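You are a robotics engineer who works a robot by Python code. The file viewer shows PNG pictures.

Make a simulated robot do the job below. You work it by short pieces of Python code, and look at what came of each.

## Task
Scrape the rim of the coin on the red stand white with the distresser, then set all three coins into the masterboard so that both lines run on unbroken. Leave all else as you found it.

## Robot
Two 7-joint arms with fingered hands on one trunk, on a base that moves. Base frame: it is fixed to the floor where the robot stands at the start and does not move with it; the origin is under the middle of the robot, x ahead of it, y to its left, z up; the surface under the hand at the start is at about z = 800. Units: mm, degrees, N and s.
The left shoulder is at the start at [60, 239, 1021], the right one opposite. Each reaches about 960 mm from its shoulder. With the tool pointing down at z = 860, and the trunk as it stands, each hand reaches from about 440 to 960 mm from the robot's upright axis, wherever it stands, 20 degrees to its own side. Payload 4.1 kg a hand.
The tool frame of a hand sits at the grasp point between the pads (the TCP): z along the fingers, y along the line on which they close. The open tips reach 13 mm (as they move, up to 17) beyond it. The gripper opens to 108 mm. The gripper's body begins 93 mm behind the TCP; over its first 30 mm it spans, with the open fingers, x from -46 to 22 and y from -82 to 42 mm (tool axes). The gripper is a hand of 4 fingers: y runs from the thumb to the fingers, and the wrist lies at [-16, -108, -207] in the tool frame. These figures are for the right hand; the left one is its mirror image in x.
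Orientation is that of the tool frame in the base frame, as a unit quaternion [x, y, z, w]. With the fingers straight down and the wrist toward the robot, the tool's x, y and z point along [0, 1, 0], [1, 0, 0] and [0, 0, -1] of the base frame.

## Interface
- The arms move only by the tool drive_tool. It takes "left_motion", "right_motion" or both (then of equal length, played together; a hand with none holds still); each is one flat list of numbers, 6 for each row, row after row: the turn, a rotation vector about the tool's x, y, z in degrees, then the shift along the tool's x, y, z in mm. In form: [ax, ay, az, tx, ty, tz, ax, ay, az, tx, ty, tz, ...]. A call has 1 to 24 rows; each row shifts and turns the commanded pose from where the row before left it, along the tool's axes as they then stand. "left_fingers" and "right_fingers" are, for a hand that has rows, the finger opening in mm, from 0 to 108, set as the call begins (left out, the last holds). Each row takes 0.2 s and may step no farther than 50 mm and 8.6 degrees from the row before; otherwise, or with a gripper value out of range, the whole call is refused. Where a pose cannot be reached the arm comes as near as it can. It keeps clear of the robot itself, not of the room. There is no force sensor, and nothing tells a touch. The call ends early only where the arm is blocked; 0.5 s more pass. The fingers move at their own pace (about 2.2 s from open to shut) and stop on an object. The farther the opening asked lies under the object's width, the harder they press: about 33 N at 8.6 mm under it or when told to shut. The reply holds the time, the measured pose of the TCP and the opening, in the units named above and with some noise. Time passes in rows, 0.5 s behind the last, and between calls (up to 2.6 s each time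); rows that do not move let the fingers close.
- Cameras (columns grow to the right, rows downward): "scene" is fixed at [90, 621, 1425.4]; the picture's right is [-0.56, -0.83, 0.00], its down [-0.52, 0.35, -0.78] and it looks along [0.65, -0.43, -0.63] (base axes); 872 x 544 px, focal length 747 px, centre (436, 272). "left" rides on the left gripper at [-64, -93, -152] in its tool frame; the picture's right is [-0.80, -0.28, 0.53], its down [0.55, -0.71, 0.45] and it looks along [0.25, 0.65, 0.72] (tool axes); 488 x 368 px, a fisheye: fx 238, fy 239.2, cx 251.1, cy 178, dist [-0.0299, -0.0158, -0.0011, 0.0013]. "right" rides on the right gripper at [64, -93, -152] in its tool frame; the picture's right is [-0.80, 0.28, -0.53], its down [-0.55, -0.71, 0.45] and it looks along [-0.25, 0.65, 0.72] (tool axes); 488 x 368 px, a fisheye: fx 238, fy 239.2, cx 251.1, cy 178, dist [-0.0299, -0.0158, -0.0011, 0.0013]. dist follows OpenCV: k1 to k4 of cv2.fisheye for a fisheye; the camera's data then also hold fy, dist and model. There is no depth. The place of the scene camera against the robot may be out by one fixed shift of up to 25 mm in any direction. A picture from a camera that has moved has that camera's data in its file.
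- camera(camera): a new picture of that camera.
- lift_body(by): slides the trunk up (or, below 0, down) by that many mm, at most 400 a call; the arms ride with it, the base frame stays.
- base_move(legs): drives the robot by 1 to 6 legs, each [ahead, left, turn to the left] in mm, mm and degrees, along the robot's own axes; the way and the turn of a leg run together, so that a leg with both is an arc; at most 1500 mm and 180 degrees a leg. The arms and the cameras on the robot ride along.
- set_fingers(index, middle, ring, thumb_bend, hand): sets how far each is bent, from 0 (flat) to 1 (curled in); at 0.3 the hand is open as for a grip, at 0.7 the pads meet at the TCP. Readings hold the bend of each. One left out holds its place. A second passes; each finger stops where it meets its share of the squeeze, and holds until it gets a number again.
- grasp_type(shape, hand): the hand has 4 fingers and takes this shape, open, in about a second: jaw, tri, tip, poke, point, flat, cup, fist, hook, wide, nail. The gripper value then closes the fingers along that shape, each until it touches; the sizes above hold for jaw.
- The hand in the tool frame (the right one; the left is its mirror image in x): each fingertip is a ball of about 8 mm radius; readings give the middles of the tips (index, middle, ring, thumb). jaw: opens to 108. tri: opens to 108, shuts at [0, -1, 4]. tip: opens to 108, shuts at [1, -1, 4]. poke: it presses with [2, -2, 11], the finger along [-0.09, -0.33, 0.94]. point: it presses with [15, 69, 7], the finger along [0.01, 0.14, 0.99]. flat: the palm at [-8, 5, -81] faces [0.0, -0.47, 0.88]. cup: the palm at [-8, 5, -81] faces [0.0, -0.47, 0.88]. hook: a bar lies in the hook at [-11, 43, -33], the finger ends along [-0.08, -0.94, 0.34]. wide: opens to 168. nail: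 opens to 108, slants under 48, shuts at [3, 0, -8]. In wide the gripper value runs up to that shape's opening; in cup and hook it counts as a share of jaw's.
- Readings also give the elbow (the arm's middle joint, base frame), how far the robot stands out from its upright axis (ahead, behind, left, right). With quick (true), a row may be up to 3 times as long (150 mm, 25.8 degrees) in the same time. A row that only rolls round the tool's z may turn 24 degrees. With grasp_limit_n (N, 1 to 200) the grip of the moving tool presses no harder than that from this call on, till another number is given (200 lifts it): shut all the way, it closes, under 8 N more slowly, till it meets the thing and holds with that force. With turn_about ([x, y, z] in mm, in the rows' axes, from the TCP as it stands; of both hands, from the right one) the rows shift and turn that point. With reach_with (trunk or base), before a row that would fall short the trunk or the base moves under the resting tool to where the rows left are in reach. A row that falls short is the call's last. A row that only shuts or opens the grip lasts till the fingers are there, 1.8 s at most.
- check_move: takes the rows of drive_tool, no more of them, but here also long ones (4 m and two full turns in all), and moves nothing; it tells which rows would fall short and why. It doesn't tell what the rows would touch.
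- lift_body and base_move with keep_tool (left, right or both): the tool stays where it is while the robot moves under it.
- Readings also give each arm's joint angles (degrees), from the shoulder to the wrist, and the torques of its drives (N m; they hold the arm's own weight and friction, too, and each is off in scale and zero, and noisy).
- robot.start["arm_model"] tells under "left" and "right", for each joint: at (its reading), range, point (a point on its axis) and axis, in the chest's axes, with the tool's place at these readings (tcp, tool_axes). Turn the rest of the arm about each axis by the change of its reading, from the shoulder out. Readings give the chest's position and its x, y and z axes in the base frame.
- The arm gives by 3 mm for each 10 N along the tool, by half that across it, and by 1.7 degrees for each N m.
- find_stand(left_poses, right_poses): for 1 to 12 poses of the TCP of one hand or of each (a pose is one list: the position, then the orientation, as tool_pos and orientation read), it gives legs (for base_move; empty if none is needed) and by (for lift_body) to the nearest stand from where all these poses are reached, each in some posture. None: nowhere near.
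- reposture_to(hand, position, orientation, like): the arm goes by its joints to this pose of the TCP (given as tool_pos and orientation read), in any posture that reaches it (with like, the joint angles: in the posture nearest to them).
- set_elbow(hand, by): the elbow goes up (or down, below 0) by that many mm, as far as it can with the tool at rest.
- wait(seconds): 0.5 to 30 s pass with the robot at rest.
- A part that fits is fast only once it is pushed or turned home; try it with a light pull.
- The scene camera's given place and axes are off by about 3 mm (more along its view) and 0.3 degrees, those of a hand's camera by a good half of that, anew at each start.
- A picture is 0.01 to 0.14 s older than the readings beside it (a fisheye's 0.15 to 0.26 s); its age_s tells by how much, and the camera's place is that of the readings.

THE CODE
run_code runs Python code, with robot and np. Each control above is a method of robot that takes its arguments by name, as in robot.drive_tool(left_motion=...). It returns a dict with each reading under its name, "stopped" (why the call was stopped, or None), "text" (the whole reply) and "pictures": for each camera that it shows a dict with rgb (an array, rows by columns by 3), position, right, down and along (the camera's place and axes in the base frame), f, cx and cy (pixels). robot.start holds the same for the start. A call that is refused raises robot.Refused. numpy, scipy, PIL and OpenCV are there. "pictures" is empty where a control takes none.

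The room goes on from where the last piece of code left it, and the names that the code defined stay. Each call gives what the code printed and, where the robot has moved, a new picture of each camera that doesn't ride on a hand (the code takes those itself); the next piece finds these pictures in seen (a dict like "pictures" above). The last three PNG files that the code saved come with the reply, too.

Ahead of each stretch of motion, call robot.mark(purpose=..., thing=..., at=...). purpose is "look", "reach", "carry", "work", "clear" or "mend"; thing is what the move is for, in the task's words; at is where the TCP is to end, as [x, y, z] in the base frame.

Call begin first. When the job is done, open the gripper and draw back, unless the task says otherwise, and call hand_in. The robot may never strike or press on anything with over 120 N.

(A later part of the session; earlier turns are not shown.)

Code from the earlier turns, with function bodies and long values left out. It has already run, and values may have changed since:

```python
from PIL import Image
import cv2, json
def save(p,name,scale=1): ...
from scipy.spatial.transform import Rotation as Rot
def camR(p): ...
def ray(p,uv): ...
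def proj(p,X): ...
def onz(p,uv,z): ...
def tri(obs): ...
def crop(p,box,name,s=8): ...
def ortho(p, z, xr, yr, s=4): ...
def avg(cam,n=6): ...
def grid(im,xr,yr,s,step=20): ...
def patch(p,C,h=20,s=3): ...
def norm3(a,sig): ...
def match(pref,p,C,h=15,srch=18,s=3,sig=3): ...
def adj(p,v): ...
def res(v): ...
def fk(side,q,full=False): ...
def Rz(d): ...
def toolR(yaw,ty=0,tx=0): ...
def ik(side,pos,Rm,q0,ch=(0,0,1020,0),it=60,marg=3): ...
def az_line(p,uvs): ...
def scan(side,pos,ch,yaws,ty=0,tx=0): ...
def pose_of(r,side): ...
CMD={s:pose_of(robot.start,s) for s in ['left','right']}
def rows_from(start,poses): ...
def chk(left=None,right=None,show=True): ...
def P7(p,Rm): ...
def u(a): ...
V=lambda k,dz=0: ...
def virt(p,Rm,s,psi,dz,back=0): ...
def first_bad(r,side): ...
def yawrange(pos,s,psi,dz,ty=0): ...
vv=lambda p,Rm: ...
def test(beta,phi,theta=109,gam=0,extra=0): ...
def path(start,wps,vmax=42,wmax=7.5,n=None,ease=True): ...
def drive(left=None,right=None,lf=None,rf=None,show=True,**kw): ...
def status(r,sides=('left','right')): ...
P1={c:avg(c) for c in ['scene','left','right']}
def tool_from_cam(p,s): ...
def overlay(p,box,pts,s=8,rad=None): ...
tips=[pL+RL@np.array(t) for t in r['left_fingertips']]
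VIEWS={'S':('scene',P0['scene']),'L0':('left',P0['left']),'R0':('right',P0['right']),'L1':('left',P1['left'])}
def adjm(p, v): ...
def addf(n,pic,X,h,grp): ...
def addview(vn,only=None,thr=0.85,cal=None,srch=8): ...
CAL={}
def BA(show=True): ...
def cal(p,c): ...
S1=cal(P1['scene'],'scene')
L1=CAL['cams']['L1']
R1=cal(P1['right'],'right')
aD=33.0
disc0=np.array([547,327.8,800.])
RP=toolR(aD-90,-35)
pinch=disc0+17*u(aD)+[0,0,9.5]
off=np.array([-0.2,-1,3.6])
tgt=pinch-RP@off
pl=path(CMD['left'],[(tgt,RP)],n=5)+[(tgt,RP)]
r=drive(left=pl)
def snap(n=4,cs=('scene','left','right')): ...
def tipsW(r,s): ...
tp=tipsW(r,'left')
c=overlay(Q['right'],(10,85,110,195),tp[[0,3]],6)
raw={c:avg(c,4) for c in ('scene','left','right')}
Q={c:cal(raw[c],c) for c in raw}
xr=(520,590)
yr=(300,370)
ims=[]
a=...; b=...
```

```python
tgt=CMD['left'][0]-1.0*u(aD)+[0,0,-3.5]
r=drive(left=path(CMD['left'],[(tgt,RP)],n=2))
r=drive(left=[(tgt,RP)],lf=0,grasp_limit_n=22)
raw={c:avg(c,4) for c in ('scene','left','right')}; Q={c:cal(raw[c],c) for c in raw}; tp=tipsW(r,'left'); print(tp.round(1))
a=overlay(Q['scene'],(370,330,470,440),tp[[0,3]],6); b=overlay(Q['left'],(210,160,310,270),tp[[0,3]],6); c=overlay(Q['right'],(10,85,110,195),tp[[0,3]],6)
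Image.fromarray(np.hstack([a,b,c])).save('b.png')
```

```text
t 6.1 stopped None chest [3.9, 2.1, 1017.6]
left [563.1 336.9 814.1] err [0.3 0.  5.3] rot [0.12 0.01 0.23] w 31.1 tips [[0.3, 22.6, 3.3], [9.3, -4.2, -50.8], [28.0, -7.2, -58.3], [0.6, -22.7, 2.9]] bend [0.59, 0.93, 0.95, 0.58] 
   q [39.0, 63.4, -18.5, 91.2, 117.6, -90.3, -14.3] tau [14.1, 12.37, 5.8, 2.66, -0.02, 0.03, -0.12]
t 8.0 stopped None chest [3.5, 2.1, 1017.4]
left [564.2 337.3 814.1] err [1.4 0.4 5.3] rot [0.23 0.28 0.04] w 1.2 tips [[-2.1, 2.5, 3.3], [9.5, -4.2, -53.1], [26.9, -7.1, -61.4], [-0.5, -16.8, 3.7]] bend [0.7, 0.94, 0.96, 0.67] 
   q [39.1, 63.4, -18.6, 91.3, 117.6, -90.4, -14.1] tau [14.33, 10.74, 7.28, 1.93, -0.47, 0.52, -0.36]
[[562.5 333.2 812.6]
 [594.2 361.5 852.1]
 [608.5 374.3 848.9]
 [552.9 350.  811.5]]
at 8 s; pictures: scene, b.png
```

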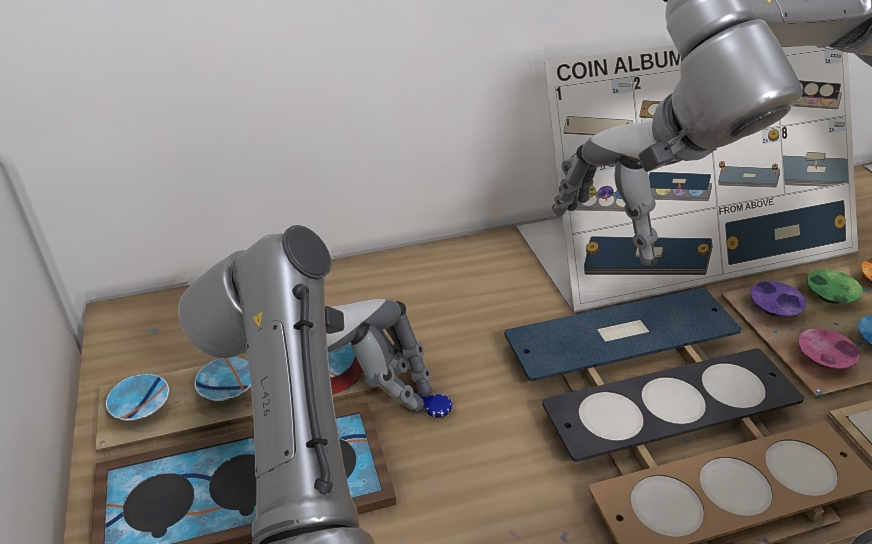

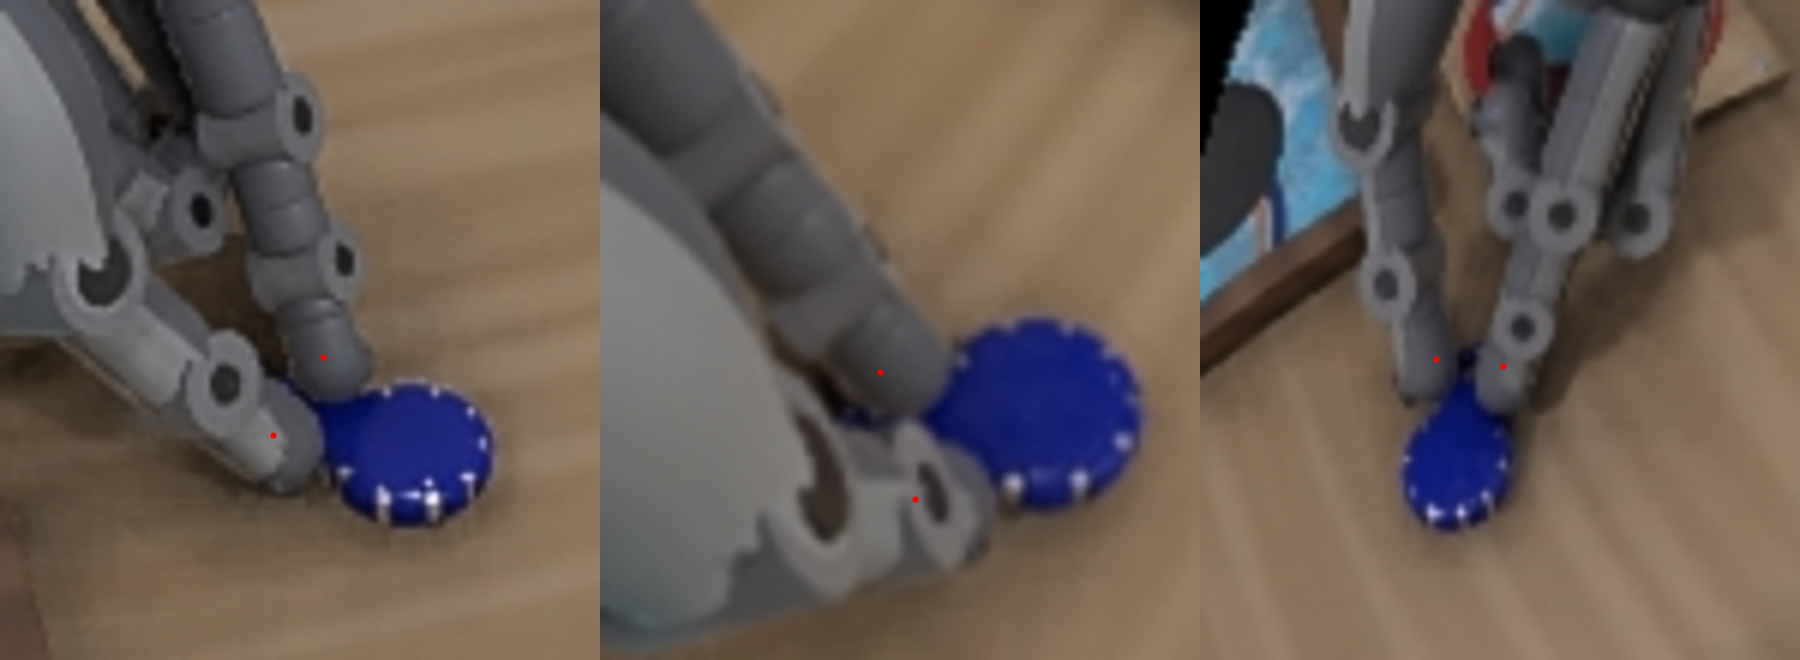

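```python
robot.mark(purpose='mend',thing='distresser',at=[563,337,845])
p0=CMD['left'][0]
r=drive(left=[(p0+[0,0,3],RP),(p0+[0,0,5],RP),(p0+[0,0,12],RP),(p0+[0,0,26],RP),(p0+[0,0,36],RP)],lf=28)
r=robot.grasp_type(shape='nail',hand='left'); status(r,['left'])
RP=toolR(aD-90,-25)
r=drive(left=path(CMD['left'],[(p0+[0,0,22],RP)],n=8),lf=26)
raw={c:avg(c,4) for c in ('scene','left','right')}; Q={c:cal(raw[c],c) for c in raw}; tp=tipsW(r,'left'); print(tp.round(1))
a=overlay(Q['scene'],(370,310,470,420),tp[[0,3]],6); b=overlay(Q['left'],(210,160,310,270),tp[[0,3]],6); c=overlay(Q['right'],(10,75,110,185),tp[[0,3]],6)
Image.fromarray(np.hstack([a,b,c])).save('b.png')
```

```text
t 9.5 stopped None chest [4.8, 1.7, 1016.9]
left [563.1 336.  845.9] err [ 0.3 -0.9  1.1] rot [-0.22  0.14  0.06] w 27.9 tips [[-0.6, 22.0, 4.2], [8.3, -3.3, -51.6], [27.2, -7.4, -59.3], [1.4, -22.9, 3.0]] bend [0.59, 0.93, 0.95, 0.6] 
   q [40.9, 64.6, -17.3, 91.9, 119.6, -91.7, -11.7] tau [20.28, 14.56, 11.48, 1.94, 0.59, 0.25, 0.07]
t 10.4 stopped None chest [4.8, 1.7, 1017.0]
left [563.4 335.9 845.9] err [ 0.6 -1.   1.1] rot [-0.22  0.14  0.06] w 104.5 tips [[-1.1, 60.1, 4.3], [8.3, -3.3, -51.6], [27.2, -7.4, -59.3], [7.0, -61.0, 1.5]] bend [0.31, 0.93, 0.95, 0.3] 
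   q [40.9, 64.6, -17.3, 91.9, 119.6, -91.7, -11.8] tau [19.84, 15.19, 11.16, 2.25, 0.4, 0.29, 0.16]
t 12.5 stopped None chest [4.8, 1.7, 1017.0]
left [564.  336.2 831.4] err [ 1.2 -0.7  0.6] rot [-0.15 -0.1   0.01] w 25.5 tips [[-1.2, 18.2, -8.3], [10.2, -4.1, -51.3], [27.2, -7.4, -59.3], [0.6, -21.3, -8.3]] bend [0.71, 0.93, 0.95, 0.31] 
   q [37.7, 66.6, -16.7, 100.2, 112.8, -85.8, -13.5] tau [18.77, 15.4, 11.18, 1.49, 0.24, 0.41, 0.04]
[[575.9 322.3 839.5]
 [587.6 356.6 873.6]
 [601.6 369.6 873.6]
 [555.8 356.3 838.6]]
at 12 s; pictures: scene, b.png
```

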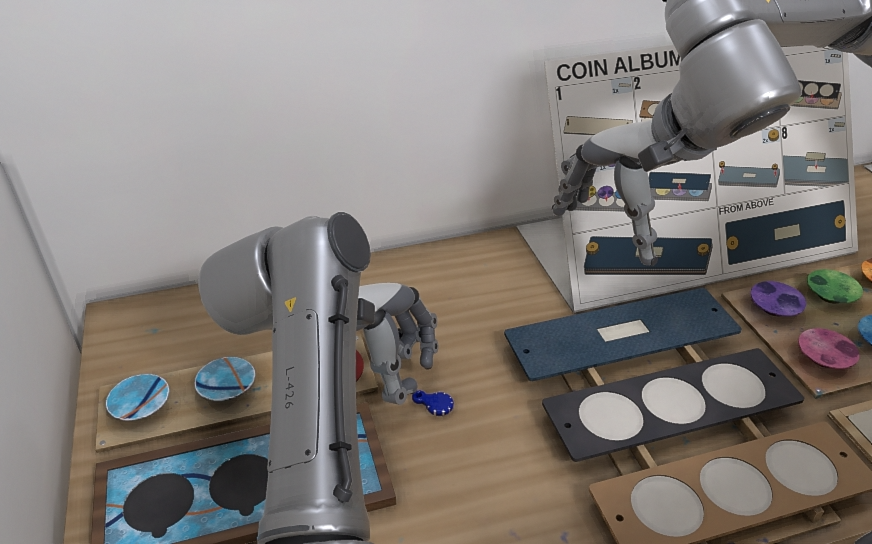

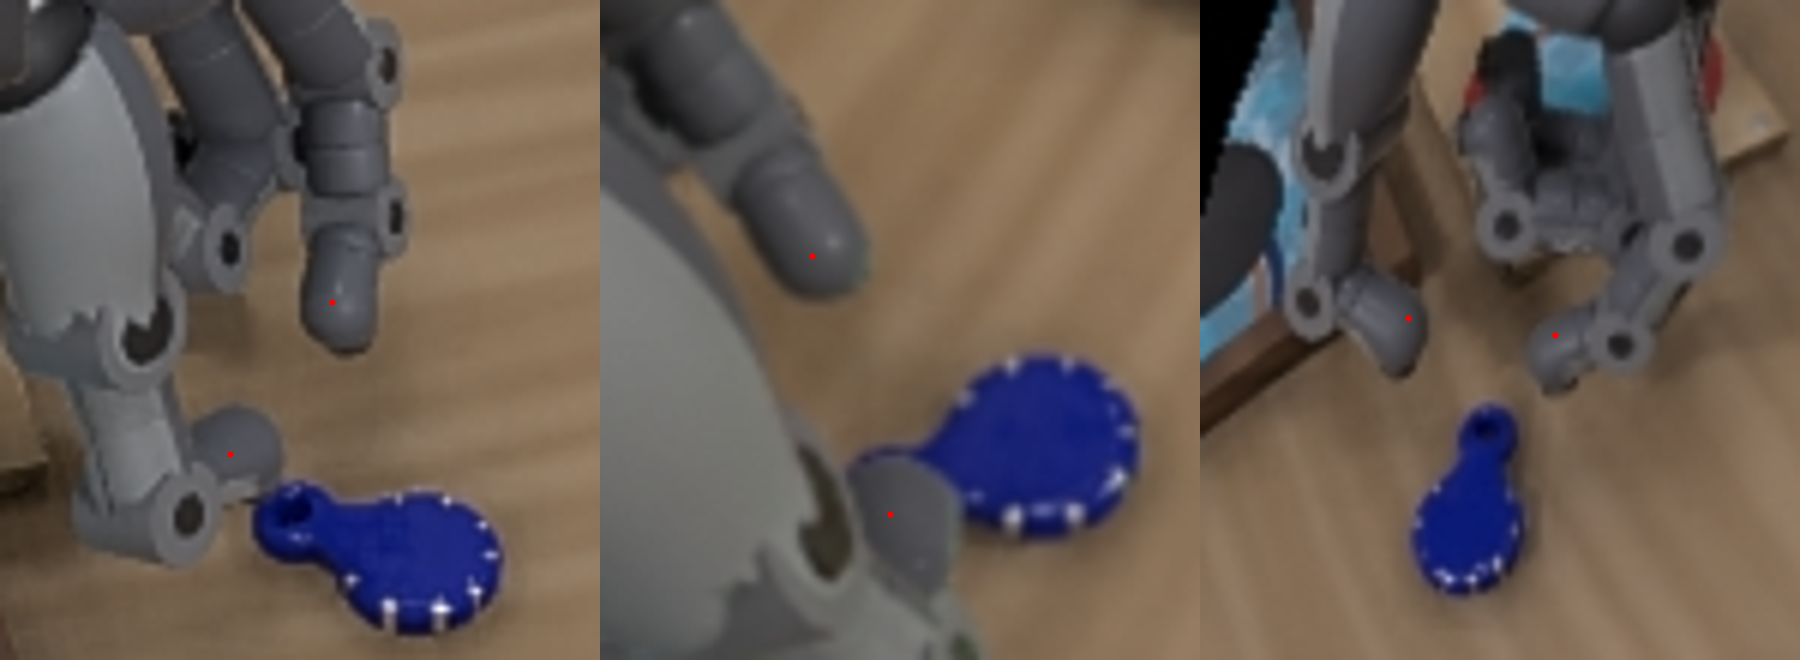

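```python
def planeview(p,O,ex,ey,xr,yr,s=10,step=10):
    xs=np.arange(xr[0],xr[1],1/s); ys=np.arange(yr[0],yr[1],1/s); X,Y=np.meshgrid(xs,ys)
    uv=proj(p,O+X.ravel()[:,None]*ex+Y.ravel()[:,None]*ey).astype(np.float32)
    im=cv2.remap(np.asarray(p['rgb']).astype(np.uint8),uv[:,0].reshape(X.shape),uv[:,1].reshape(X.shape),cv2.INTER_CUBIC)
    if step:
      for x in range(int(np.ceil(xr[0]/step)*step),int(xr[1]),step):
        cv2.putText(im,str(x),(int((x-xr[0])*s)-8,12),0,0.45,(255,255,0),1)
        for y in range(int(np.ceil(yr[0]/step)*step),int(yr[1]),step):
            cv2.drawMarker(im,(int((x-xr[0])*s),int((y-yr[0])*s)),(255,255,0),cv2.MARKER_CROSS,5,1)
      for y in range(int(np.ceil(yr[0]/step)*step),int(yr[1]),step): cv2.putText(im,str(y),(2,int((y-yr[0])*s)+4),0,0.45,(255,255,0),1)
    return im
raw['right']=avg('right',12); raw['scene']=avg('scene',12); Q={c:cal(raw[c],c) for c in raw}
pL,RL=pose_of(r,'left')
print([(c,(RL.T@(Q[c]['position']-pL)).round()) for c in Q])
a=planeview(Q['right'],pL,RL[:,1],RL[:,2],(-55,50),(-40,20),13); b=planeview(Q['scene'],pL,RL[:,1],RL[:,2],(-55,50),(-40,20),13)
Image.fromarray(a).save('a.png');Image.fromarray(b).save('b.png')
xr=(520,590);yr=(300,370)
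Image.fromarray(np.hstack([grid(ortho(p,807,xr,yr,8),xr,yr,8,10) for p in Q.values()])).save('c.png')
```

```text
[('scene', array([-457., -495., -431.])), ('left', array([ -63.,  -94., -153.])), ('right', array([-274.,   85., -158.]))]
at 12 s; pictures: a.png, b.png, c.png
```

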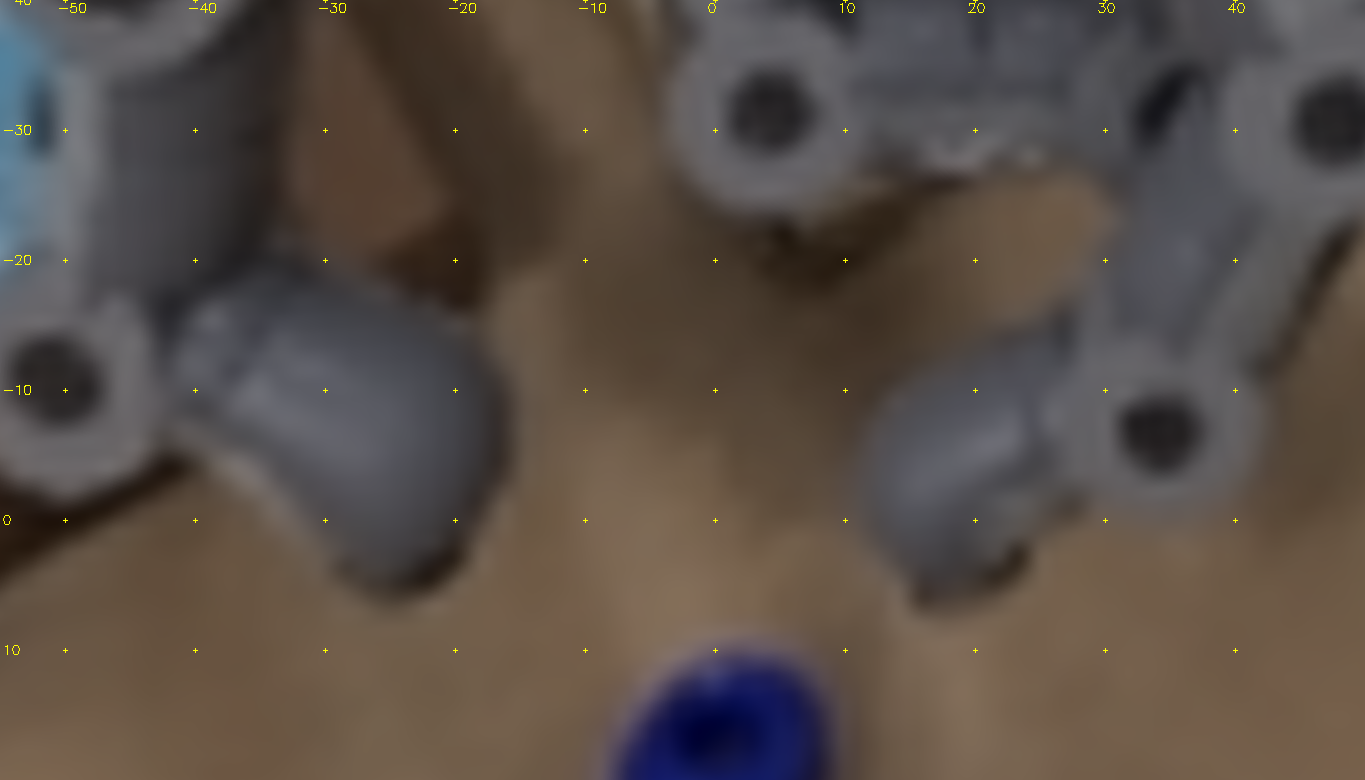

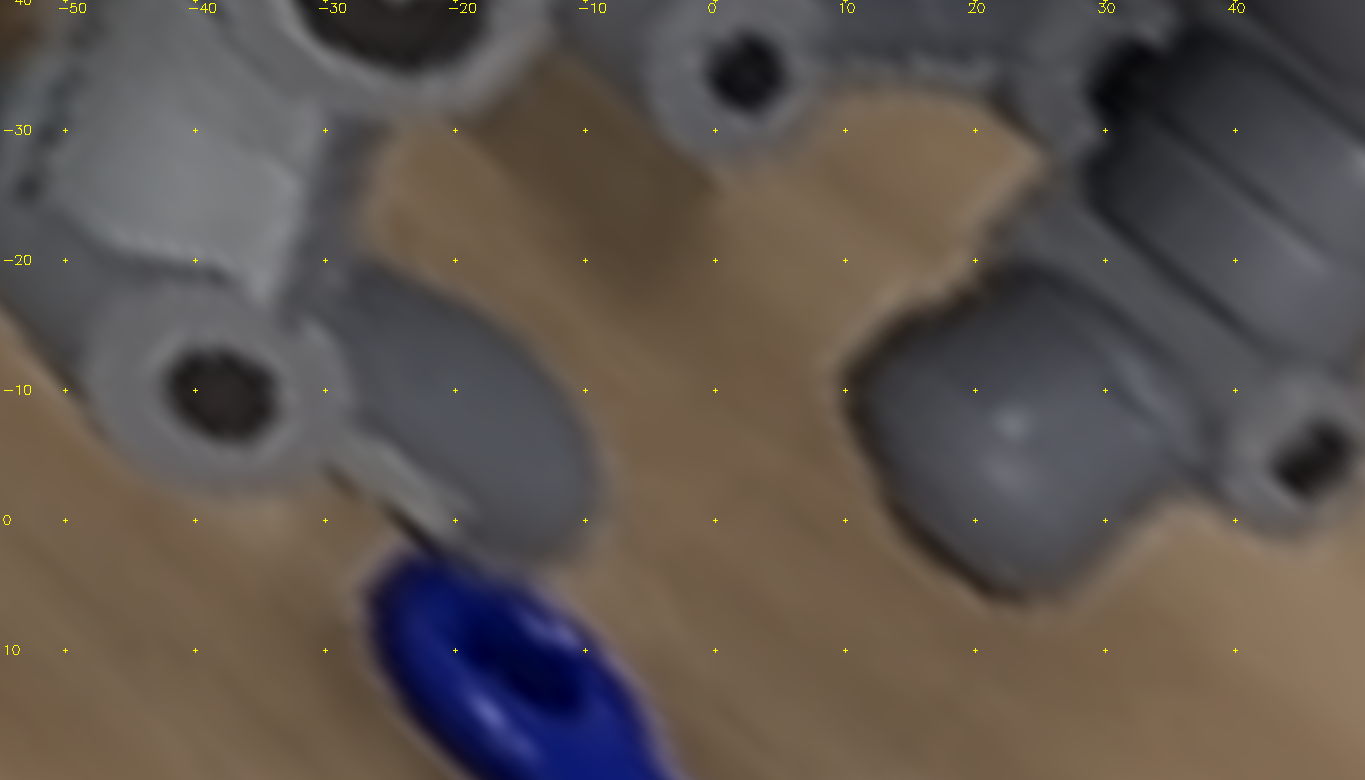

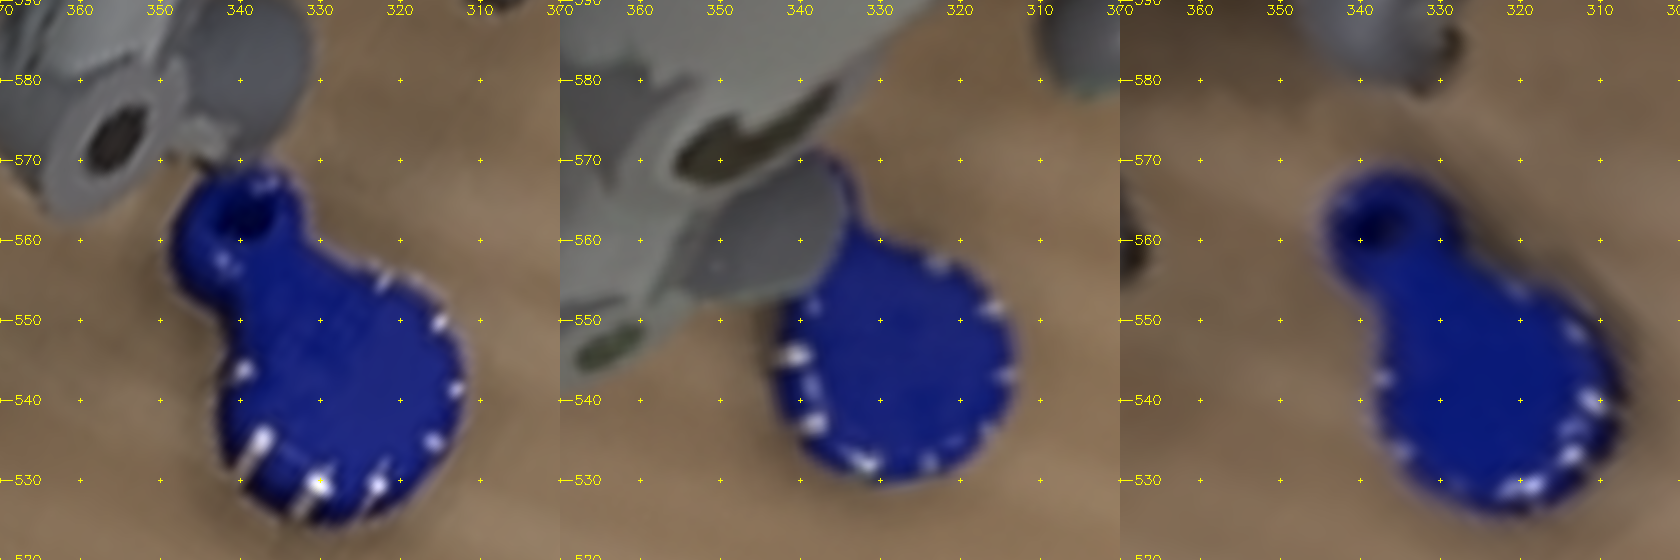

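```python
def caps(lst):
    out=[]
    for nm,a,b,r1,r2 in lst:
        a=np.array(a,float);b=np.array(b,float); n=max(2,int(np.linalg.norm(b-a)/8)+1)
        for s in np.linspace(0,1,n): out.append((nm,*(a+(b-a)*s),r1+(r2-r1)*s))
    return [o[0] for o in out],np.array([o[1:] for o in out])
common=[('palm',(9,28,-86),(-30,28,-88),13,13),('palm',(4,22,-92),(-3,-50,-143),17,24),('palm',(-28,22,-92),(-25,-50,-143),17,24),('flange',(-16,-58,-142),(-16,-75,-163),36,40),
 ('wrist',(-16,-92,-186),(-16,-108,-207),55,68),('cam',(66,-100,-160),(68,-108,-168),19,19),('bracket',(55,-100,-165),(15,-85,-165),9,9)]
# in right-hand coordinates
nailH=common+[('index',(1,13,-6),(2,30,-11),7.5,9),('index',(2,30,-11),(4,43,-36),9,10),('index',(4,43,-36),(9,30,-82),10,11),('thumb',(0,-14,-7),(-1,-38,-15),8,11),('thumb',(-1,-38,-15),(-3,-40,-48),11,13),('thumb',(-3,-40,-48),(0,-28,-100),15,21),
 ('curl',(-10,4,-36),(-10,32,-36),10,10),('curl',(-28,2,-42),(-29,30,-40),10,10),('curl',(-29,30,-40),(-30,28,-86),10,10)]
triH=common+[('index',(9,39,4),(9,48,-14),7.5,9),('index',(9,48,-14),(9,50,-40),9,10),('index',(9,50,-40),(9,30,-82),10,11),('middle',(-10,39,4),(-10,48,-14),7.5,9),('middle',(-10,48,-14),(-10,52,-40),9,10),
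 ('thumb',(-3,-39,3),(-4,-50,-18),8,11),('thumb',(-4,-50,-18),(-5,-50,-50),11,13),('thumb',(-5,-50,-50),(0,-28,-100),15,21),('curl',(-28,2,-42),(-29,30,-40),10,10)]
nL,SL=caps(nailH); SL[:,0]*=-1; nR,SR=caps(triH)
def ax(v,d): return Rot.from_rotvec(np.radians(d)*np.array(v,float)/np.linalg.norm(v)).as_matrix()
def leftpose(C,theta,phi,tau,sig,b1,arm=18,Rc=31.75,Rd=14,discT=None):
    n=u(theta); t=u(theta+90)
    Rd0=toolR(theta-phi-90,-b1)        # hand for a level distresser
    M=ax(t,sig)@ax(n,-tau)             # slant outward, lean toward +t
    if discT is None: discT=toolR(0,-b1).T@(-arm*u(90)+[0,0,-4])+np.array([0,-1.5,-5])
    contact=C+Rc*n; disc=contact+M@(Rd*n); Rm=M@Rd0
    return disc-Rm@discT,Rm
def clearance(pl,Rl,pr,Rr_):
    A=pl+SL[:,:3]@Rl.T; B=pr+SR[:,:3]@Rr_.T
    D=np.linalg.norm(A[:,None]-B[None],axis=2)-SL[:,3][:,None]-SR[:,3][None]
    i,j=np.unravel_index(D.argmin(),D.shape); return D[i,j],nL[i],nR[j]
def evalcfg(phi,tau,sig,b1,theta=109,gam=0):
    C=np.array([0,0,0.]); pl,Rl=leftpose(C,theta,phi,tau,sig,b1); best=(1e9,)
    for y in range(60,-41,-10):
        Rr_=toolR(y,gam); c=clearance(pl,Rl,C-Rr_@np.array([-1,0,5]),Rr_)
        if c[0]<best[0]: best=(*c,y)
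    A=pl+SL[:,:3]@Rl.T
    dc=np.hypot(np.maximum(np.hypot(A[:,0],A[:,1])-31.75,0),A[:,2])-SL[:,3]
    return round(best[0]),best[1:],'coin',round(dc.min(),1),'lowest',round((A[:,2]-SL[:,3]).min()),'wrist',(pl+Rl@[16,-108,-207]).round()
for b1 in (0,15):
  for phi in (17.5,35,52):
    for tau in (-30,-15,0,20,40):
        for sig in (10,20): print(b1,phi,tau,sig,evalcfg(phi,tau,sig,b1))
```

```text
0 17.5 -30 10 (-47, ('wrist', 'cam', -40), 'coin', np.float64(21.5), 'lowest', -21, 'wrist', array([-26., 148., 207.]))
0 17.5 -30 20 (-30, ('cam', 'wrist', -40), 'coin', np.float64(21.3), 'lowest', -24, 'wrist', array([-37., 180., 184.]))
0 17.5 -15 10 (-69, ('cam', 'wrist', -30), 'coin', np.float64(21.3), 'lowest', -12, 'wrist', array([-81., 128., 206.]))
0 17.5 -15 20 (-54, ('cam', 'wrist', -40), 'coin', np.float64(21.1), 'lowest', -16, 'wrist', array([-92., 160., 182.]))
0 17.5 0 10 (-68, ('wrist', 'wrist', -40), 'coin', np.float64(21.8), 'lowest', -8, 'wrist', array([-134.,  107.,  189.]))
0 17.5 0 20 (-32, ('wrist', 'wrist', -40), 'coin', np.float64(21.8), 'lowest', -14, 'wrist', array([-144.,  137.,  167.]))
0 17.5 20 10 (-17, ('wrist', 'wrist', -30), 'coin', np.float64(22.8), 'lowest', -15, 'wrist', array([-192.,   79.,  146.]))
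0 17.5 20 20 (1, ('index', 'index', 60), 'coin', np.float64(22.8), 'lowest', -23, 'wrist', array([-200.,  101.,  126.]))
0 17.5 40 10 (-4, ('index', 'thumb', -40), 'coin', np.float64(23.9), 'lowest', -26, 'wrist', array([-232.,   53.,   84.]))
0 17.5 40 20 (6, ('index', 'index', 60), 'coin', np.float64(23.9), 'lowest', -33, 'wrist', array([-237.,   66.,   66.]))
0 35 -30 10 (-30, ('cam', 'wrist', -40), 'coin', np.float64(14.3), 'lowest', -19, 'wrist', array([-13., 175., 191.]))
0 35 -30 20 (-32, ('cam', 'cam', -30), 'coin', np.float64(13.6), 'lowest', -20, 'wrist', array([-24., 205., 164.]))
0 35 -15 10 (-54, ('cam', 'wrist', -40), 'coin', np.float64(13.9), 'lowest', -12, 'wrist', array([-67., 157., 195.]))
0 35 -15 20 (-25, ('cam', 'wrist', -40), 'coin', np.float64(13.8), 'lowest', -15, 'wrist', array([-77., 188., 168.]))
0 35 0 10 (-48, ('wrist', 'wrist', -40), 'coin', np.float64(15.5), 'lowest', -8, 'wrist', array([-119.,  138.,  185.]))
0 35 0 20 (-10, ('wrist', 'wrist', -40), 'coin', np.float64(15.6), 'lowest', -15, 'wrist', array([-129.,  166.,  158.]))
0 35 20 10 (-17, ('index', 'index', 60), 'coin', np.float64(18.3), 'lowest', -13, 'wrist', array([-180.,  110.,  150.]))
0 35 20 20 (-12, ('index', 'index', 60), 'coin', np.float64(18.6), 'lowest', -22, 'wrist', array([-188.,  133.,  125.]))
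0 35 40 10 (-14, ('index', 'thumb', -40), 'coin', np.float64(20.3), 'lowest', -21, 'wrist', array([-224.,   85.,   95.]))
0 35 40 20 (-3, ('index', 'index', 60), 'coin', np.float64(20.4), 'lowest', -30, 'wrist', array([-229.,   98.,   72.]))
0 52 -30 10 (-28, ('cam', 'cam', -40), 'coin', np.float64(5.2), 'lowest', -16, 'wrist', array([  6., 196., 174.]))
0 52 -30 20 (-11, ('index', 'middle', 60), 'coin', np.float64(4.3), 'lowest', -18, 'wrist', array([ -3., 222., 145.]))
0 52 -15 10 (-30, ('wrist', 'cam', -40), 'coin', np.float64(5.0), 'lowest', -11, 'wrist', array([-45., 180., 185.]))
0 52 -15 20 (-16, ('index', 'index', 40), 'coin', np.float64(5.2), 'lowest', -16, 'wrist', array([-55., 208., 156.]))
0 52 0 10 (-30, ('wrist', 'cam', -30), 'coin', np.float64(8.1), 'lowest', -8, 'wrist', array([-97., 162., 182.]))
0 52 0 20 (-18, ('index', 'index', 50), 'coin', np.float64(9.0), 'lowest', -16, 'wrist', array([-106.,  190.,  153.]))
0 52 20 10 (-19, ('wrist', 'wrist', -40), 'coin', np.float64(12.9), 'lowest', -10, 'wrist', array([-160.,  135.,  157.]))
0 52 20 20 (-15, ('index', 'index', 60), 'coin', np.float64(13.3), 'lowest', -20, 'wrist', array([-168.,  159.,  129.]))
0 52 40 10 (-24, ('index', 'thumb', -40), 'coin', np.float64(16.3), 'lowest', -15, 'wrist', array([-209.,  110.,  110.]))
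0 52 40 20 (-13, ('index', 'thumb', -40), 'coin', np.float64(16.5), 'lowest', -24, 'wrist', array([-215.,  126.,   84.]))
15 17.5 -30 10 (-18, ('bracket', 'cam', -40), 'coin', np.float64(22.1), 'lowest', -21, 'wrist', array([-33., 193., 181.]))
15 17.5 -30 20 (-31, ('cam', 'cam', -40), 'coin', np.float64(21.9), 'lowest', -27, 'wrist', array([-42., 221., 151.]))
15 17.5 -15 10 (-52, ('cam', 'wrist', -40), 'coin', np.float64(21.9), 'lowest', -12, 'wrist', array([-85., 176., 183.]))
15 17.5 -15 20 (-23, ('cam', 'cam', -20), 'coin', np.float64(21.8), 'lowest', -16, 'wrist', array([-94., 203., 152.]))
15 17.5 0 10 (-30, ('cam', 'wrist', -30), 'coin', np.float64(22.2), 'lowest', -8, 'wrist', array([-134.,  156.,  170.]))
15 17.5 0 20 (-6, ('cam', 'wrist', -40), 'coin', np.float64(22.2), 'lowest', -15, 'wrist', array([-143.,  182.,  140.]))
15 17.5 20 10 (0, ('index', 'index', 60), 'coin', np.float64(23.1), 'lowest', -16, 'wrist', array([-191.,  130.,  133.]))
15 17.5 20 20 (3, ('index', 'index', 60), 'coin', np.float64(23.1), 'lowest', -24, 'wrist', array([-197.,  150.,  104.]))
15 17.5 40 10 (3, ('index', 'index', 60), 'coin', np.float64(24.2), 'lowest', -27, 'wrist', array([-230.,  106.,   77.]))
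15 17.5 40 20 (7, ('index', 'index', 60), 'coin', np.float64(24.3), 'lowest', -34, 'wrist', array([-234.,  116.,   51.]))
15 35 -30 10 (-28, ('cam', 'cam', -40), 'coin', np.float64(15.9), 'lowest', -20, 'wrist', array([ -7., 217., 160.]))
15 35 -30 20 (-2, ('cam', 'cam', -40), 'coin', np.float64(15.3), 'lowest', -26, 'wrist', array([-15., 241., 127.]))
15 35 -15 10 (-30, ('cam', 'cam', -20), 'coin', np.float64(15.5), 'lowest', -12, 'wrist', array([-55., 202., 170.]))
15 35 -15 20 (0, ('index', 'index', 50), 'coin', np.float64(15.4), 'lowest', -15, 'wrist', array([-64., 228., 137.]))
15 35 0 10 (-16, ('cam', 'wrist', -40), 'coin', np.float64(16.5), 'lowest', -8, 'wrist', array([-104.,  185.,  167.]))
15 35 0 20 (-4, ('index', 'index', 60), 'coin', np.float64(16.6), 'lowest', -16, 'wrist', array([-112.,  210.,  134.]))
15 35 20 10 (-12, ('index', 'index', 60), 'coin', np.float64(18.9), 'lowest', -14, 'wrist', array([-163.,  160.,  142.]))
15 35 20 20 (-8, ('index', 'index', 60), 'coin', np.float64(18.9), 'lowest', -23, 'wrist', array([-171.,  181.,  110.]))
15 35 40 10 (-6, ('index', 'index', 60), 'coin', np.float64(20.7), 'lowest', -21, 'wrist', array([-210.,  136.,   98.]))
15 35 40 20 (-3, ('index', 'index', 60), 'coin', np.float64(20.7), 'lowest', -30, 'wrist', array([-215.,  149.,   68.]))
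15 52 -30 10 (-6, ('index', 'index', 40), 'coin', np.float64(6.8), 'lowest', -19, 'wrist', array([ 26., 230., 139.]))
15 52 -30 20 (-6, ('index', 'index', 50), 'coin', np.float64(5.9), 'lowest', -23, 'wrist', array([ 19., 251., 106.]))
15 52 -15 10 (-13, ('cam', 'cam', -30), 'coin', np.float64(6.6), 'lowest', -11, 'wrist', array([-20., 218., 159.]))
15 52 -15 20 (-10, ('index', 'index', 40), 'coin', np.float64(6.7), 'lowest', -17, 'wrist', array([-28., 242., 125.]))
15 52 0 10 (-17, ('index', 'index', 50), 'coin', np.float64(9.5), 'lowest', -8, 'wrist', array([-68., 203., 166.]))
15 52 0 20 (-15, ('index', 'index', 50), 'coin', np.float64(10.0), 'lowest', -18, 'wrist', array([-76., 228., 132.]))
15 52 20 10 (-18, ('index', 'index', 60), 'coin', np.float64(13.8), 'lowest', -10, 'wrist', array([-130.,  179.,  155.]))
15 52 20 20 (-17, ('index', 'index', 60), 'coin', np.float64(14.2), 'lowest', -20, 'wrist', array([-138.,  202.,  121.]))
15 52 40 10 (-9, ('index', 'thumb', -40), 'coin', np.float64(16.7), 'lowest', -14, 'wrist', array([-184.,  155.,  122.]))
15 52 40 20 (-7, ('index', 'index', 60), 'coin', np.float64(16.8), 'lowest', -24, 'wrist', array([-190.,  172.,   90.]))
at 12 s; pictures: none, as the robot has not moved
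```

```python
tipH=common+[('index',(1,39,4),(2,48,-14),7.5,9),('index',(2,48,-14),(4,50,-40),9,10),('index',(4,50,-40),(9,30,-82),10,11),
 ('thumb',(-3,-39,3),(-4,-50,-18),8,11),('thumb',(-4,-50,-18),(-5,-50,-50),11,13),('thumb',(-5,-50,-50),(0,-28,-100),15,21),('curl',(-10,4,-36),(-10,32,-36),10,10),('curl',(-28,2,-42),(-29,30,-40),10,10)]
def evalcfg(phi,tau,sig,b1,gam=0,H=triH,a0=49,a1=149,arm=18,theta=109):
    global nR,SR
    nR,SR=caps(H); C=np.zeros(3); pl,Rl=leftpose(C,theta,phi,tau,sig,b1,arm=arm); best=(1e9,)
    for a in np.linspace(a0,a1,9):
        Rr_=toolR(theta-a,gam); c=clearance(pl,Rl,C-Rr_@np.array([-1,0,4]),Rr_)
        if c[0]<best[0]: best=(*c,round(a))
    A=pl+SL[:,:3]@Rl.T
    return round(best[0]),best[1:],'lowest',round((A[:,2]-SL[:,3]).min()),'wrist',(pl+Rl@[16,-108,-207]).round()
print('tri, right upright')
for arm in (18,23):
  rs=[(evalcfg(phi,tau,sig,0,arm=arm),phi,tau,sig) for phi in (-35,-17.5,0,17.5) for tau in (20,30,40,50) for sig in (10,15,20)]
  for x in sorted(rs,key=lambda x:-x[0][0])[:6]: print(arm,x)
print('tip, right leaning')
for gam in (25,35,45):
  rs=[(evalcfg(phi,tau,sig,0,gam,tipH,42,138),phi,tau,sig) for phi in (-17.5,0,17.5) for tau in (0,15,30) for sig in (0,10)]
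  for x in sorted(rs,key=lambda x:-x[0][0])[:5]: print(gam,x)
  print('   upright',[x for x in rs if x[2]==0 and x[3]==0])
for gam in (25,35,45): print(gam,yawrange((653,403,828),140,12,0,ty=gam))
```

```text
tri, right upright
18 ((15, ('index', 'index', 49), 'lowest', -34, 'wrist', array([-237.,   32.,   68.])), 0, 40, 20)
18 ((13, ('index', 'index', 49), 'lowest', -28, 'wrist', array([-224.,   50.,  101.])), 0, 30, 20)
18 ((12, ('thumb', 'thumb', 149), 'lowest', -38, 'wrist', array([-236.,  -20.,   41.])), -17.5, 50, 15)
18 ((12, ('thumb', 'thumb', 149), 'lowest', -39, 'wrist', array([-237.,  -17.,   39.])), -17.5, 50, 20)
18 ((12, ('index', 'thumb', 149), 'lowest', -40, 'wrist', array([-245.,   15.,   31.])), 0, 50, 20)
18 ((11, ('index', 'thumb', 149), 'lowest', -36, 'wrist', array([-235.,  -24.,   44.])), -17.5, 50, 10)
23 ((19, ('index', 'index', 49), 'lowest', -36, 'wrist', array([-239.,   36.,   66.])), 0, 40, 20)
23 ((17, ('thumb', 'thumb', 149), 'lowest', -40, 'wrist', array([-238.,  -16.,   39.])), -17.5, 50, 15)
23 ((17, ('thumb', 'thumb', 149), 'lowest', -42, 'wrist', array([-239.,  -13.,   36.])), -17.5, 50, 20)
23 ((17, ('index', 'index', 49), 'lowest', -30, 'wrist', array([-225.,   54.,   99.])), 0, 30, 20)
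23 ((17, ('index', 'thumb', 149), 'lowest', -42, 'wrist', array([-246.,   20.,   30.])), 0, 50, 20)
23 ((16, ('index', 'thumb', 149), 'lowest', -38, 'wrist', array([-237.,  -20.,   42.])), -17.5, 50, 10)
tip, right leaning
25 ((6, ('wrist', 'wrist', 138), 'lowest', -21, 'wrist', array([-215.,   66.,  117.])), 17.5, 30, 10)
25 ((-13, ('wrist', 'wrist', 138), 'lowest', -23, 'wrist', array([-217.,   32.,  115.])), 0, 30, 10)
25 ((-17, ('cam', 'wrist', 138), 'lowest', -13, 'wrist', array([-179.,   86.,  159.])), 17.5, 15, 10)
25 ((-19, ('wrist', 'wrist', 138), 'lowest', -13, 'wrist', array([-208.,   45.,  133.])), 17.5, 30, 0)
25 ((-26, ('cam', 'wrist', 138), 'lowest', -8, 'wrist', array([-134.,  107.,  189.])), 17.5, 0, 10)
   upright [((-81, ('wrist', 'wrist', 138), 'lowest', -2, 'wrist', array([-121.,    7.,  206.])), -17.5, 0, 0), ((-62, ('wrist', 'cam', 138), 'lowest', -2, 'wrist', array([-127.,   41.,  206.])), 0, 0, 0), ((-47, ('cam', 'wrist', 138), 'lowest', -3, 'wrist', array([-122.,   74.,  206.])), 17.5, 0, 0)]
35 ((10, ('cam', 'wrist', 138), 'lowest', -21, 'wrist', array([-215.,   66.,  117.])), 17.5, 30, 10)
35 ((-12, ('wrist', 'wrist', 138), 'lowest', -13, 'wrist', array([-208.,   45.,  133.])), 17.5, 30, 0)
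35 ((-14, ('cam', 'wrist', 138), 'lowest', -13, 'wrist', array([-179.,   86.,  159.])), 17.5, 15, 10)
35 ((-16, ('cam', 'wrist', 138), 'lowest', -23, 'wrist', array([-217.,   32.,  115.])), 0, 30, 10)
35 ((-16, ('cam', 'cam', 138), 'lowest', -8, 'wrist', array([-134.,  107.,  189.])), 17.5, 0, 10)
   upright [((-66, ('wrist', 'cam', 138), 'lowest', -2, 'wrist', array([-121.,    7.,  206.])), -17.5, 0, 0), ((-49, ('wrist', 'cam', 138), 'lowest', -2, 'wrist', array([-127.,   41.,  206.])), 0, 0, 0), ((-24, ('cam', 'bracket', 138), 'lowest', -3, 'wrist', array([-122.,   74.,  206.])), 17.5, 0, 0)]
45 ((3, ('cam', 'wrist', 138), 'lowest', -21, 'wrist', array([-215.,   66.,  117.])), 17.5, 30, 10)
45 ((0, ('cam', 'wrist', 138), 'lowest', -13, 'wrist', array([-179.,   86.,  159.])), 17.5, 15, 10)
45 ((-8, ('cam', 'cam', 138), 'lowest', -8, 'wrist', array([-134.,  107.,  189.])), 17.5, 0, 10)
45 ((-10, ('cam', 'wrist', 138), 'lowest', -13, 'wrist', array([-208.,   45.,  133.])), 17.5, 30, 0)
45 ((-20, ('cam', 'wrist', 138), 'lowest', -5, 'wrist', array([-170.,   58.,  175.])), 17.5, 15, 0)
   upright [((-46, ('wrist', 'cam', 138), 'lowest', -2, 'wrist', array([-121.,    7.,  206.])), -17.5, 0, 0), ((-24, ('wrist', 'cam', 138), 'lowest', -2, 'wrist', array([-127.,   41.,  206.])), 0, 0, 0), ((-34, ('cam', 'cam', 138), 'lowest', -3, 'wrist', array([-122.,   74.,  206.])), 17.5, 0, 0)]
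25 [(58, 'row 16: joint 7 at its end (1 is at the shoulder); short by'), (-90, '')]
35 [(90, ''), (-90, '')]
45 [(86, 'row 23: joint 5 at its end (1 is at the shoulder); short by'), (-90, '')]
at 12 s; pictures: scene
```

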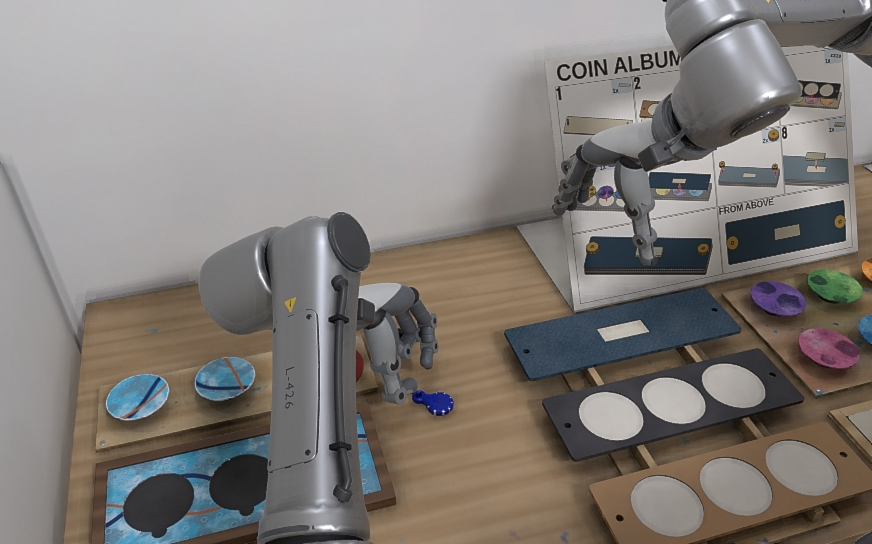

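```python
aD=33.6; disc0=np.array([543.8,326.8,0.]); RP=toolR(aD-90)
tgt=disc0+18*u(aD)-RP@np.array([-1.5,-1,0])+[0,0,805.5]
print(tgt)
# keep the wrist clear on the way
robot.mark(purpose='reach',thing='distresser',at=[float(x) for x in tgt.round()])
pl=path(CMD['left'],[(tgt+[0,0,12],RP),(tgt,RP)],vmax=8,wmax=6)+[(tgt,RP)]
chk(left=pl)
r=drive(left=pl)
def look(n=4):
    raw={c:avg(c,n) for c in ('scene','left','right')}; return raw,{c:cal(raw[c],c) for c in raw}
raw,Q=look(); tp=tipsW(r,'left'); print(tp.round(1))
a=overlay(Q['scene'],(370,330,470,440),tp[[0,3]],6); b=overlay(Q['left'],(210,160,310,270),tp[[0,3]],6); c=overlay(Q['right'],(10,85,110,195),tp[[0,3]],6)
Image.fromarray(np.hstack([a,b,c])).save('b.png')
def tops(Q,z,xr,yr,pts=(),s=8,step=10):
    ims=[]
    for p in Q:
        im=grid(ortho(p,z,xr,yr,s),xr,yr,s,step); pp=[(int((yr[1]-t[1])*s),int((xr[1]-t[0])*s)) for t in pts]
        for q in pp: cv2.circle(im,q,int(7.5*s),(255,0,0),1)
        if len(pp)==2: cv2.line(im,pp[0],pp[1],(255,0,0),1)
        ims.append(im)
    return Image.fromarray(np.hstack(ims))
tops(Q.values(),807,(520,590),(300,370),tp[[0,3]]).save('a.png')
```

```text
[560.59535574 336.75821397 805.5       ]
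every row is in reach
left fingertips at the last pose, as now bent (base frame): [[570.0, 319.0, 814.0], [567.0, 345.0, 858.0], [579.0, 357.0, 866.0], [549.0, 353.0, 815.0]]
t 14.4 stopped None chest [4.9, 1.5, 1017.8]
left [561.3 337.1 805.9] err [0.7 0.3 0.4] rot [-0.47 -0.02  0.23] w 27.0 tips [[-1.0, 21.2, -8.2], [8.7, -4.8, -51.1], [26.8, -6.7, -59.6], [0.6, -21.3, -8.3]] bend [0.69, 0.93, 0.95, 0.29] 
   q [28.2, 72.4, -16.5, 120.2, 91.2, -69.9, -12.5] tau [15.89, 15.53, 11.41, 0.82, -0.58, 0.61, 0.06]
[[572.3 319.  814.3]
 [565.8 346.4 856.9]
 [579.8 358.1 865.3]
 [549.9 355.2 814. ]]
at 14 s; pictures: scene, b.png, a.png
```

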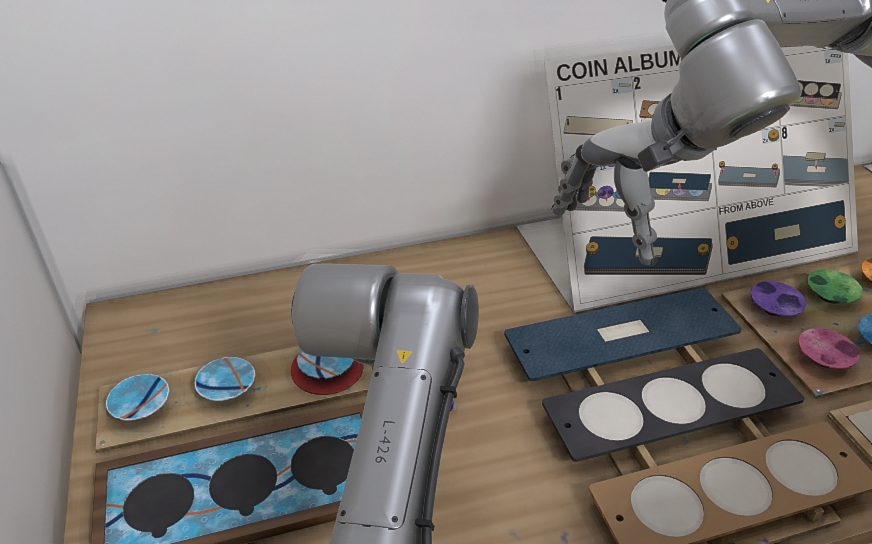

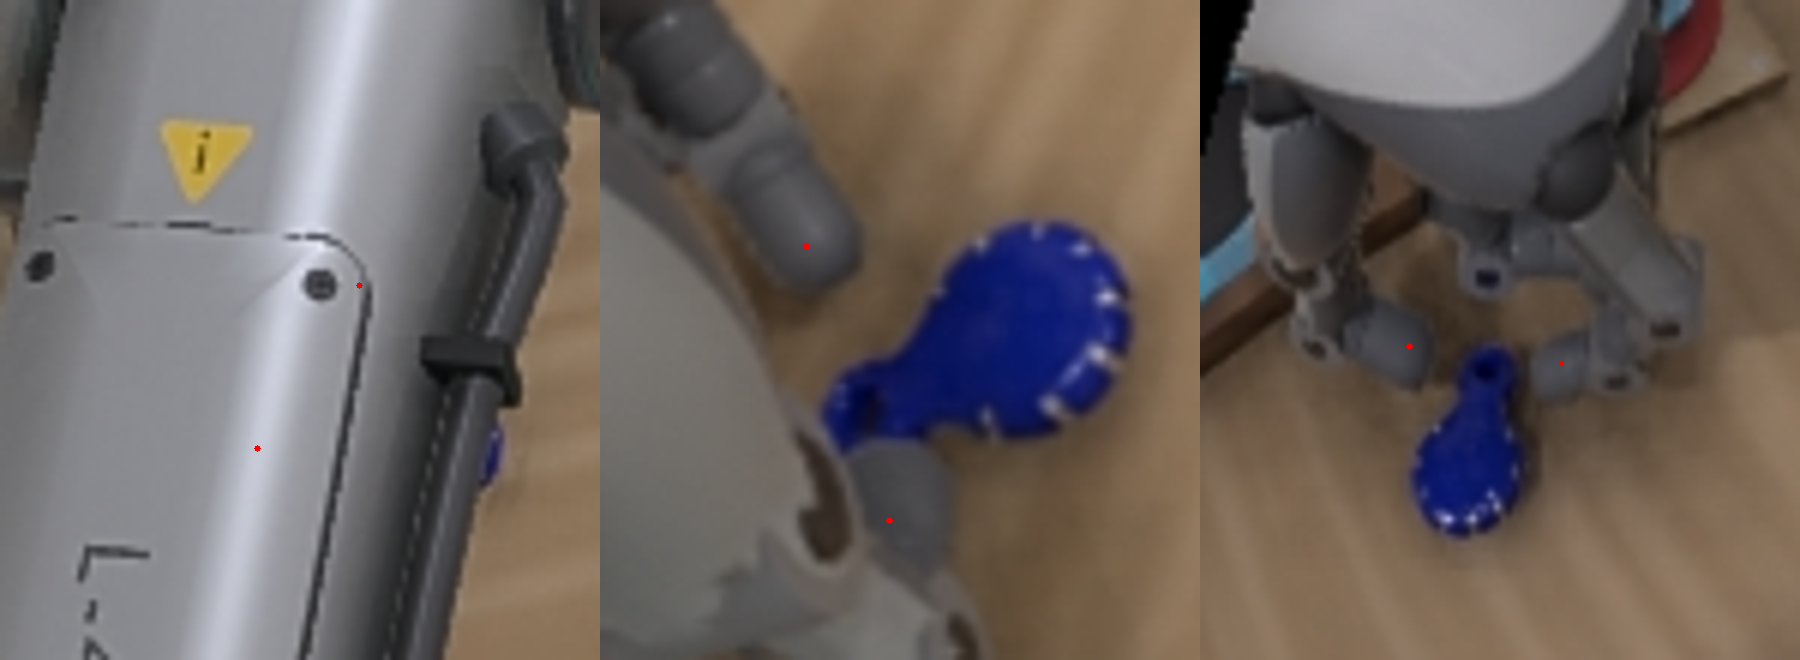

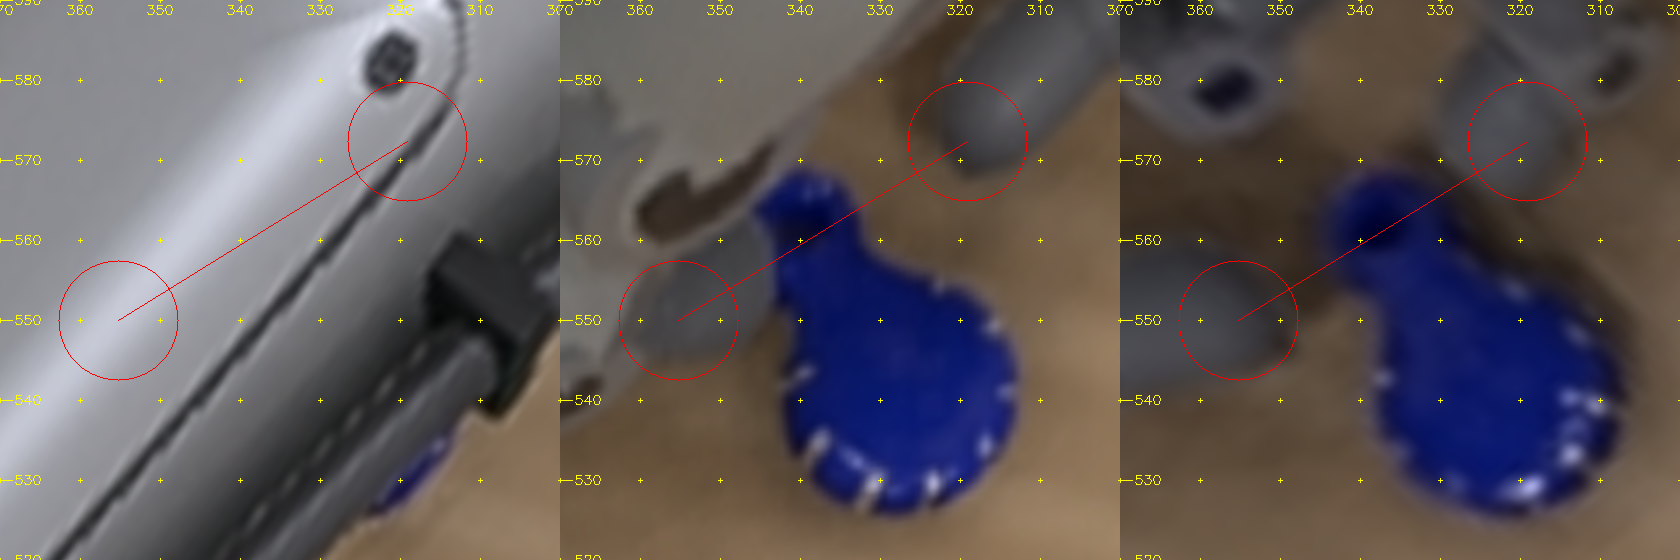

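```python
SB=avg('scene',16)
tgt=CMD['left'][0]-3.2*u(aD)+[0,0,-3.0]
r=drive(left=path(CMD['left'],[(tgt,RP)],n=2))
xr=(470,660);yr=(390,680)
Image.fromarray(grid(ortho(cal(SB,'scene'),811,xr,yr,5),xr,yr,5)).save('c.png')
raw,Q=look(); tp=tipsW(r,'left'); print(tp.round(1))
b=overlay(Q['left'],(210,160,310,270),tp[[0,3]],8); c=overlay(Q['right'],(10,85,110,195),tp[[0,3]],8)
Image.fromarray(np.hstack([b,c])).save('b.png')
```

```text
t 15.2 stopped None chest [4.8, 1.4, 1017.8]
left [557.8 333.5 802.9] err [-0.1 -1.5  0.4] rot [-0.33 -0.1   0.23] w 27.0 tips [[-1.0, 21.2, -8.2], [8.7, -4.8, -51.1], [26.8, -6.7, -59.6], [0.6, -21.3, -8.3]] bend [0.69, 0.93, 0.95, 0.29] 
   q [27.5, 72.4, -16.5, 121.0, 90.6, -69.4, -12.0] tau [15.3, 14.86, 11.87, 1.2, -0.59, 0.65, 0.0]
[[568.8 315.4 811.2]
 [562.3 342.6 854. ]
 [576.2 354.3 862.4]
 [546.4 351.6 811.1]]
at 15 s; pictures: scene, c.png, b.png
```

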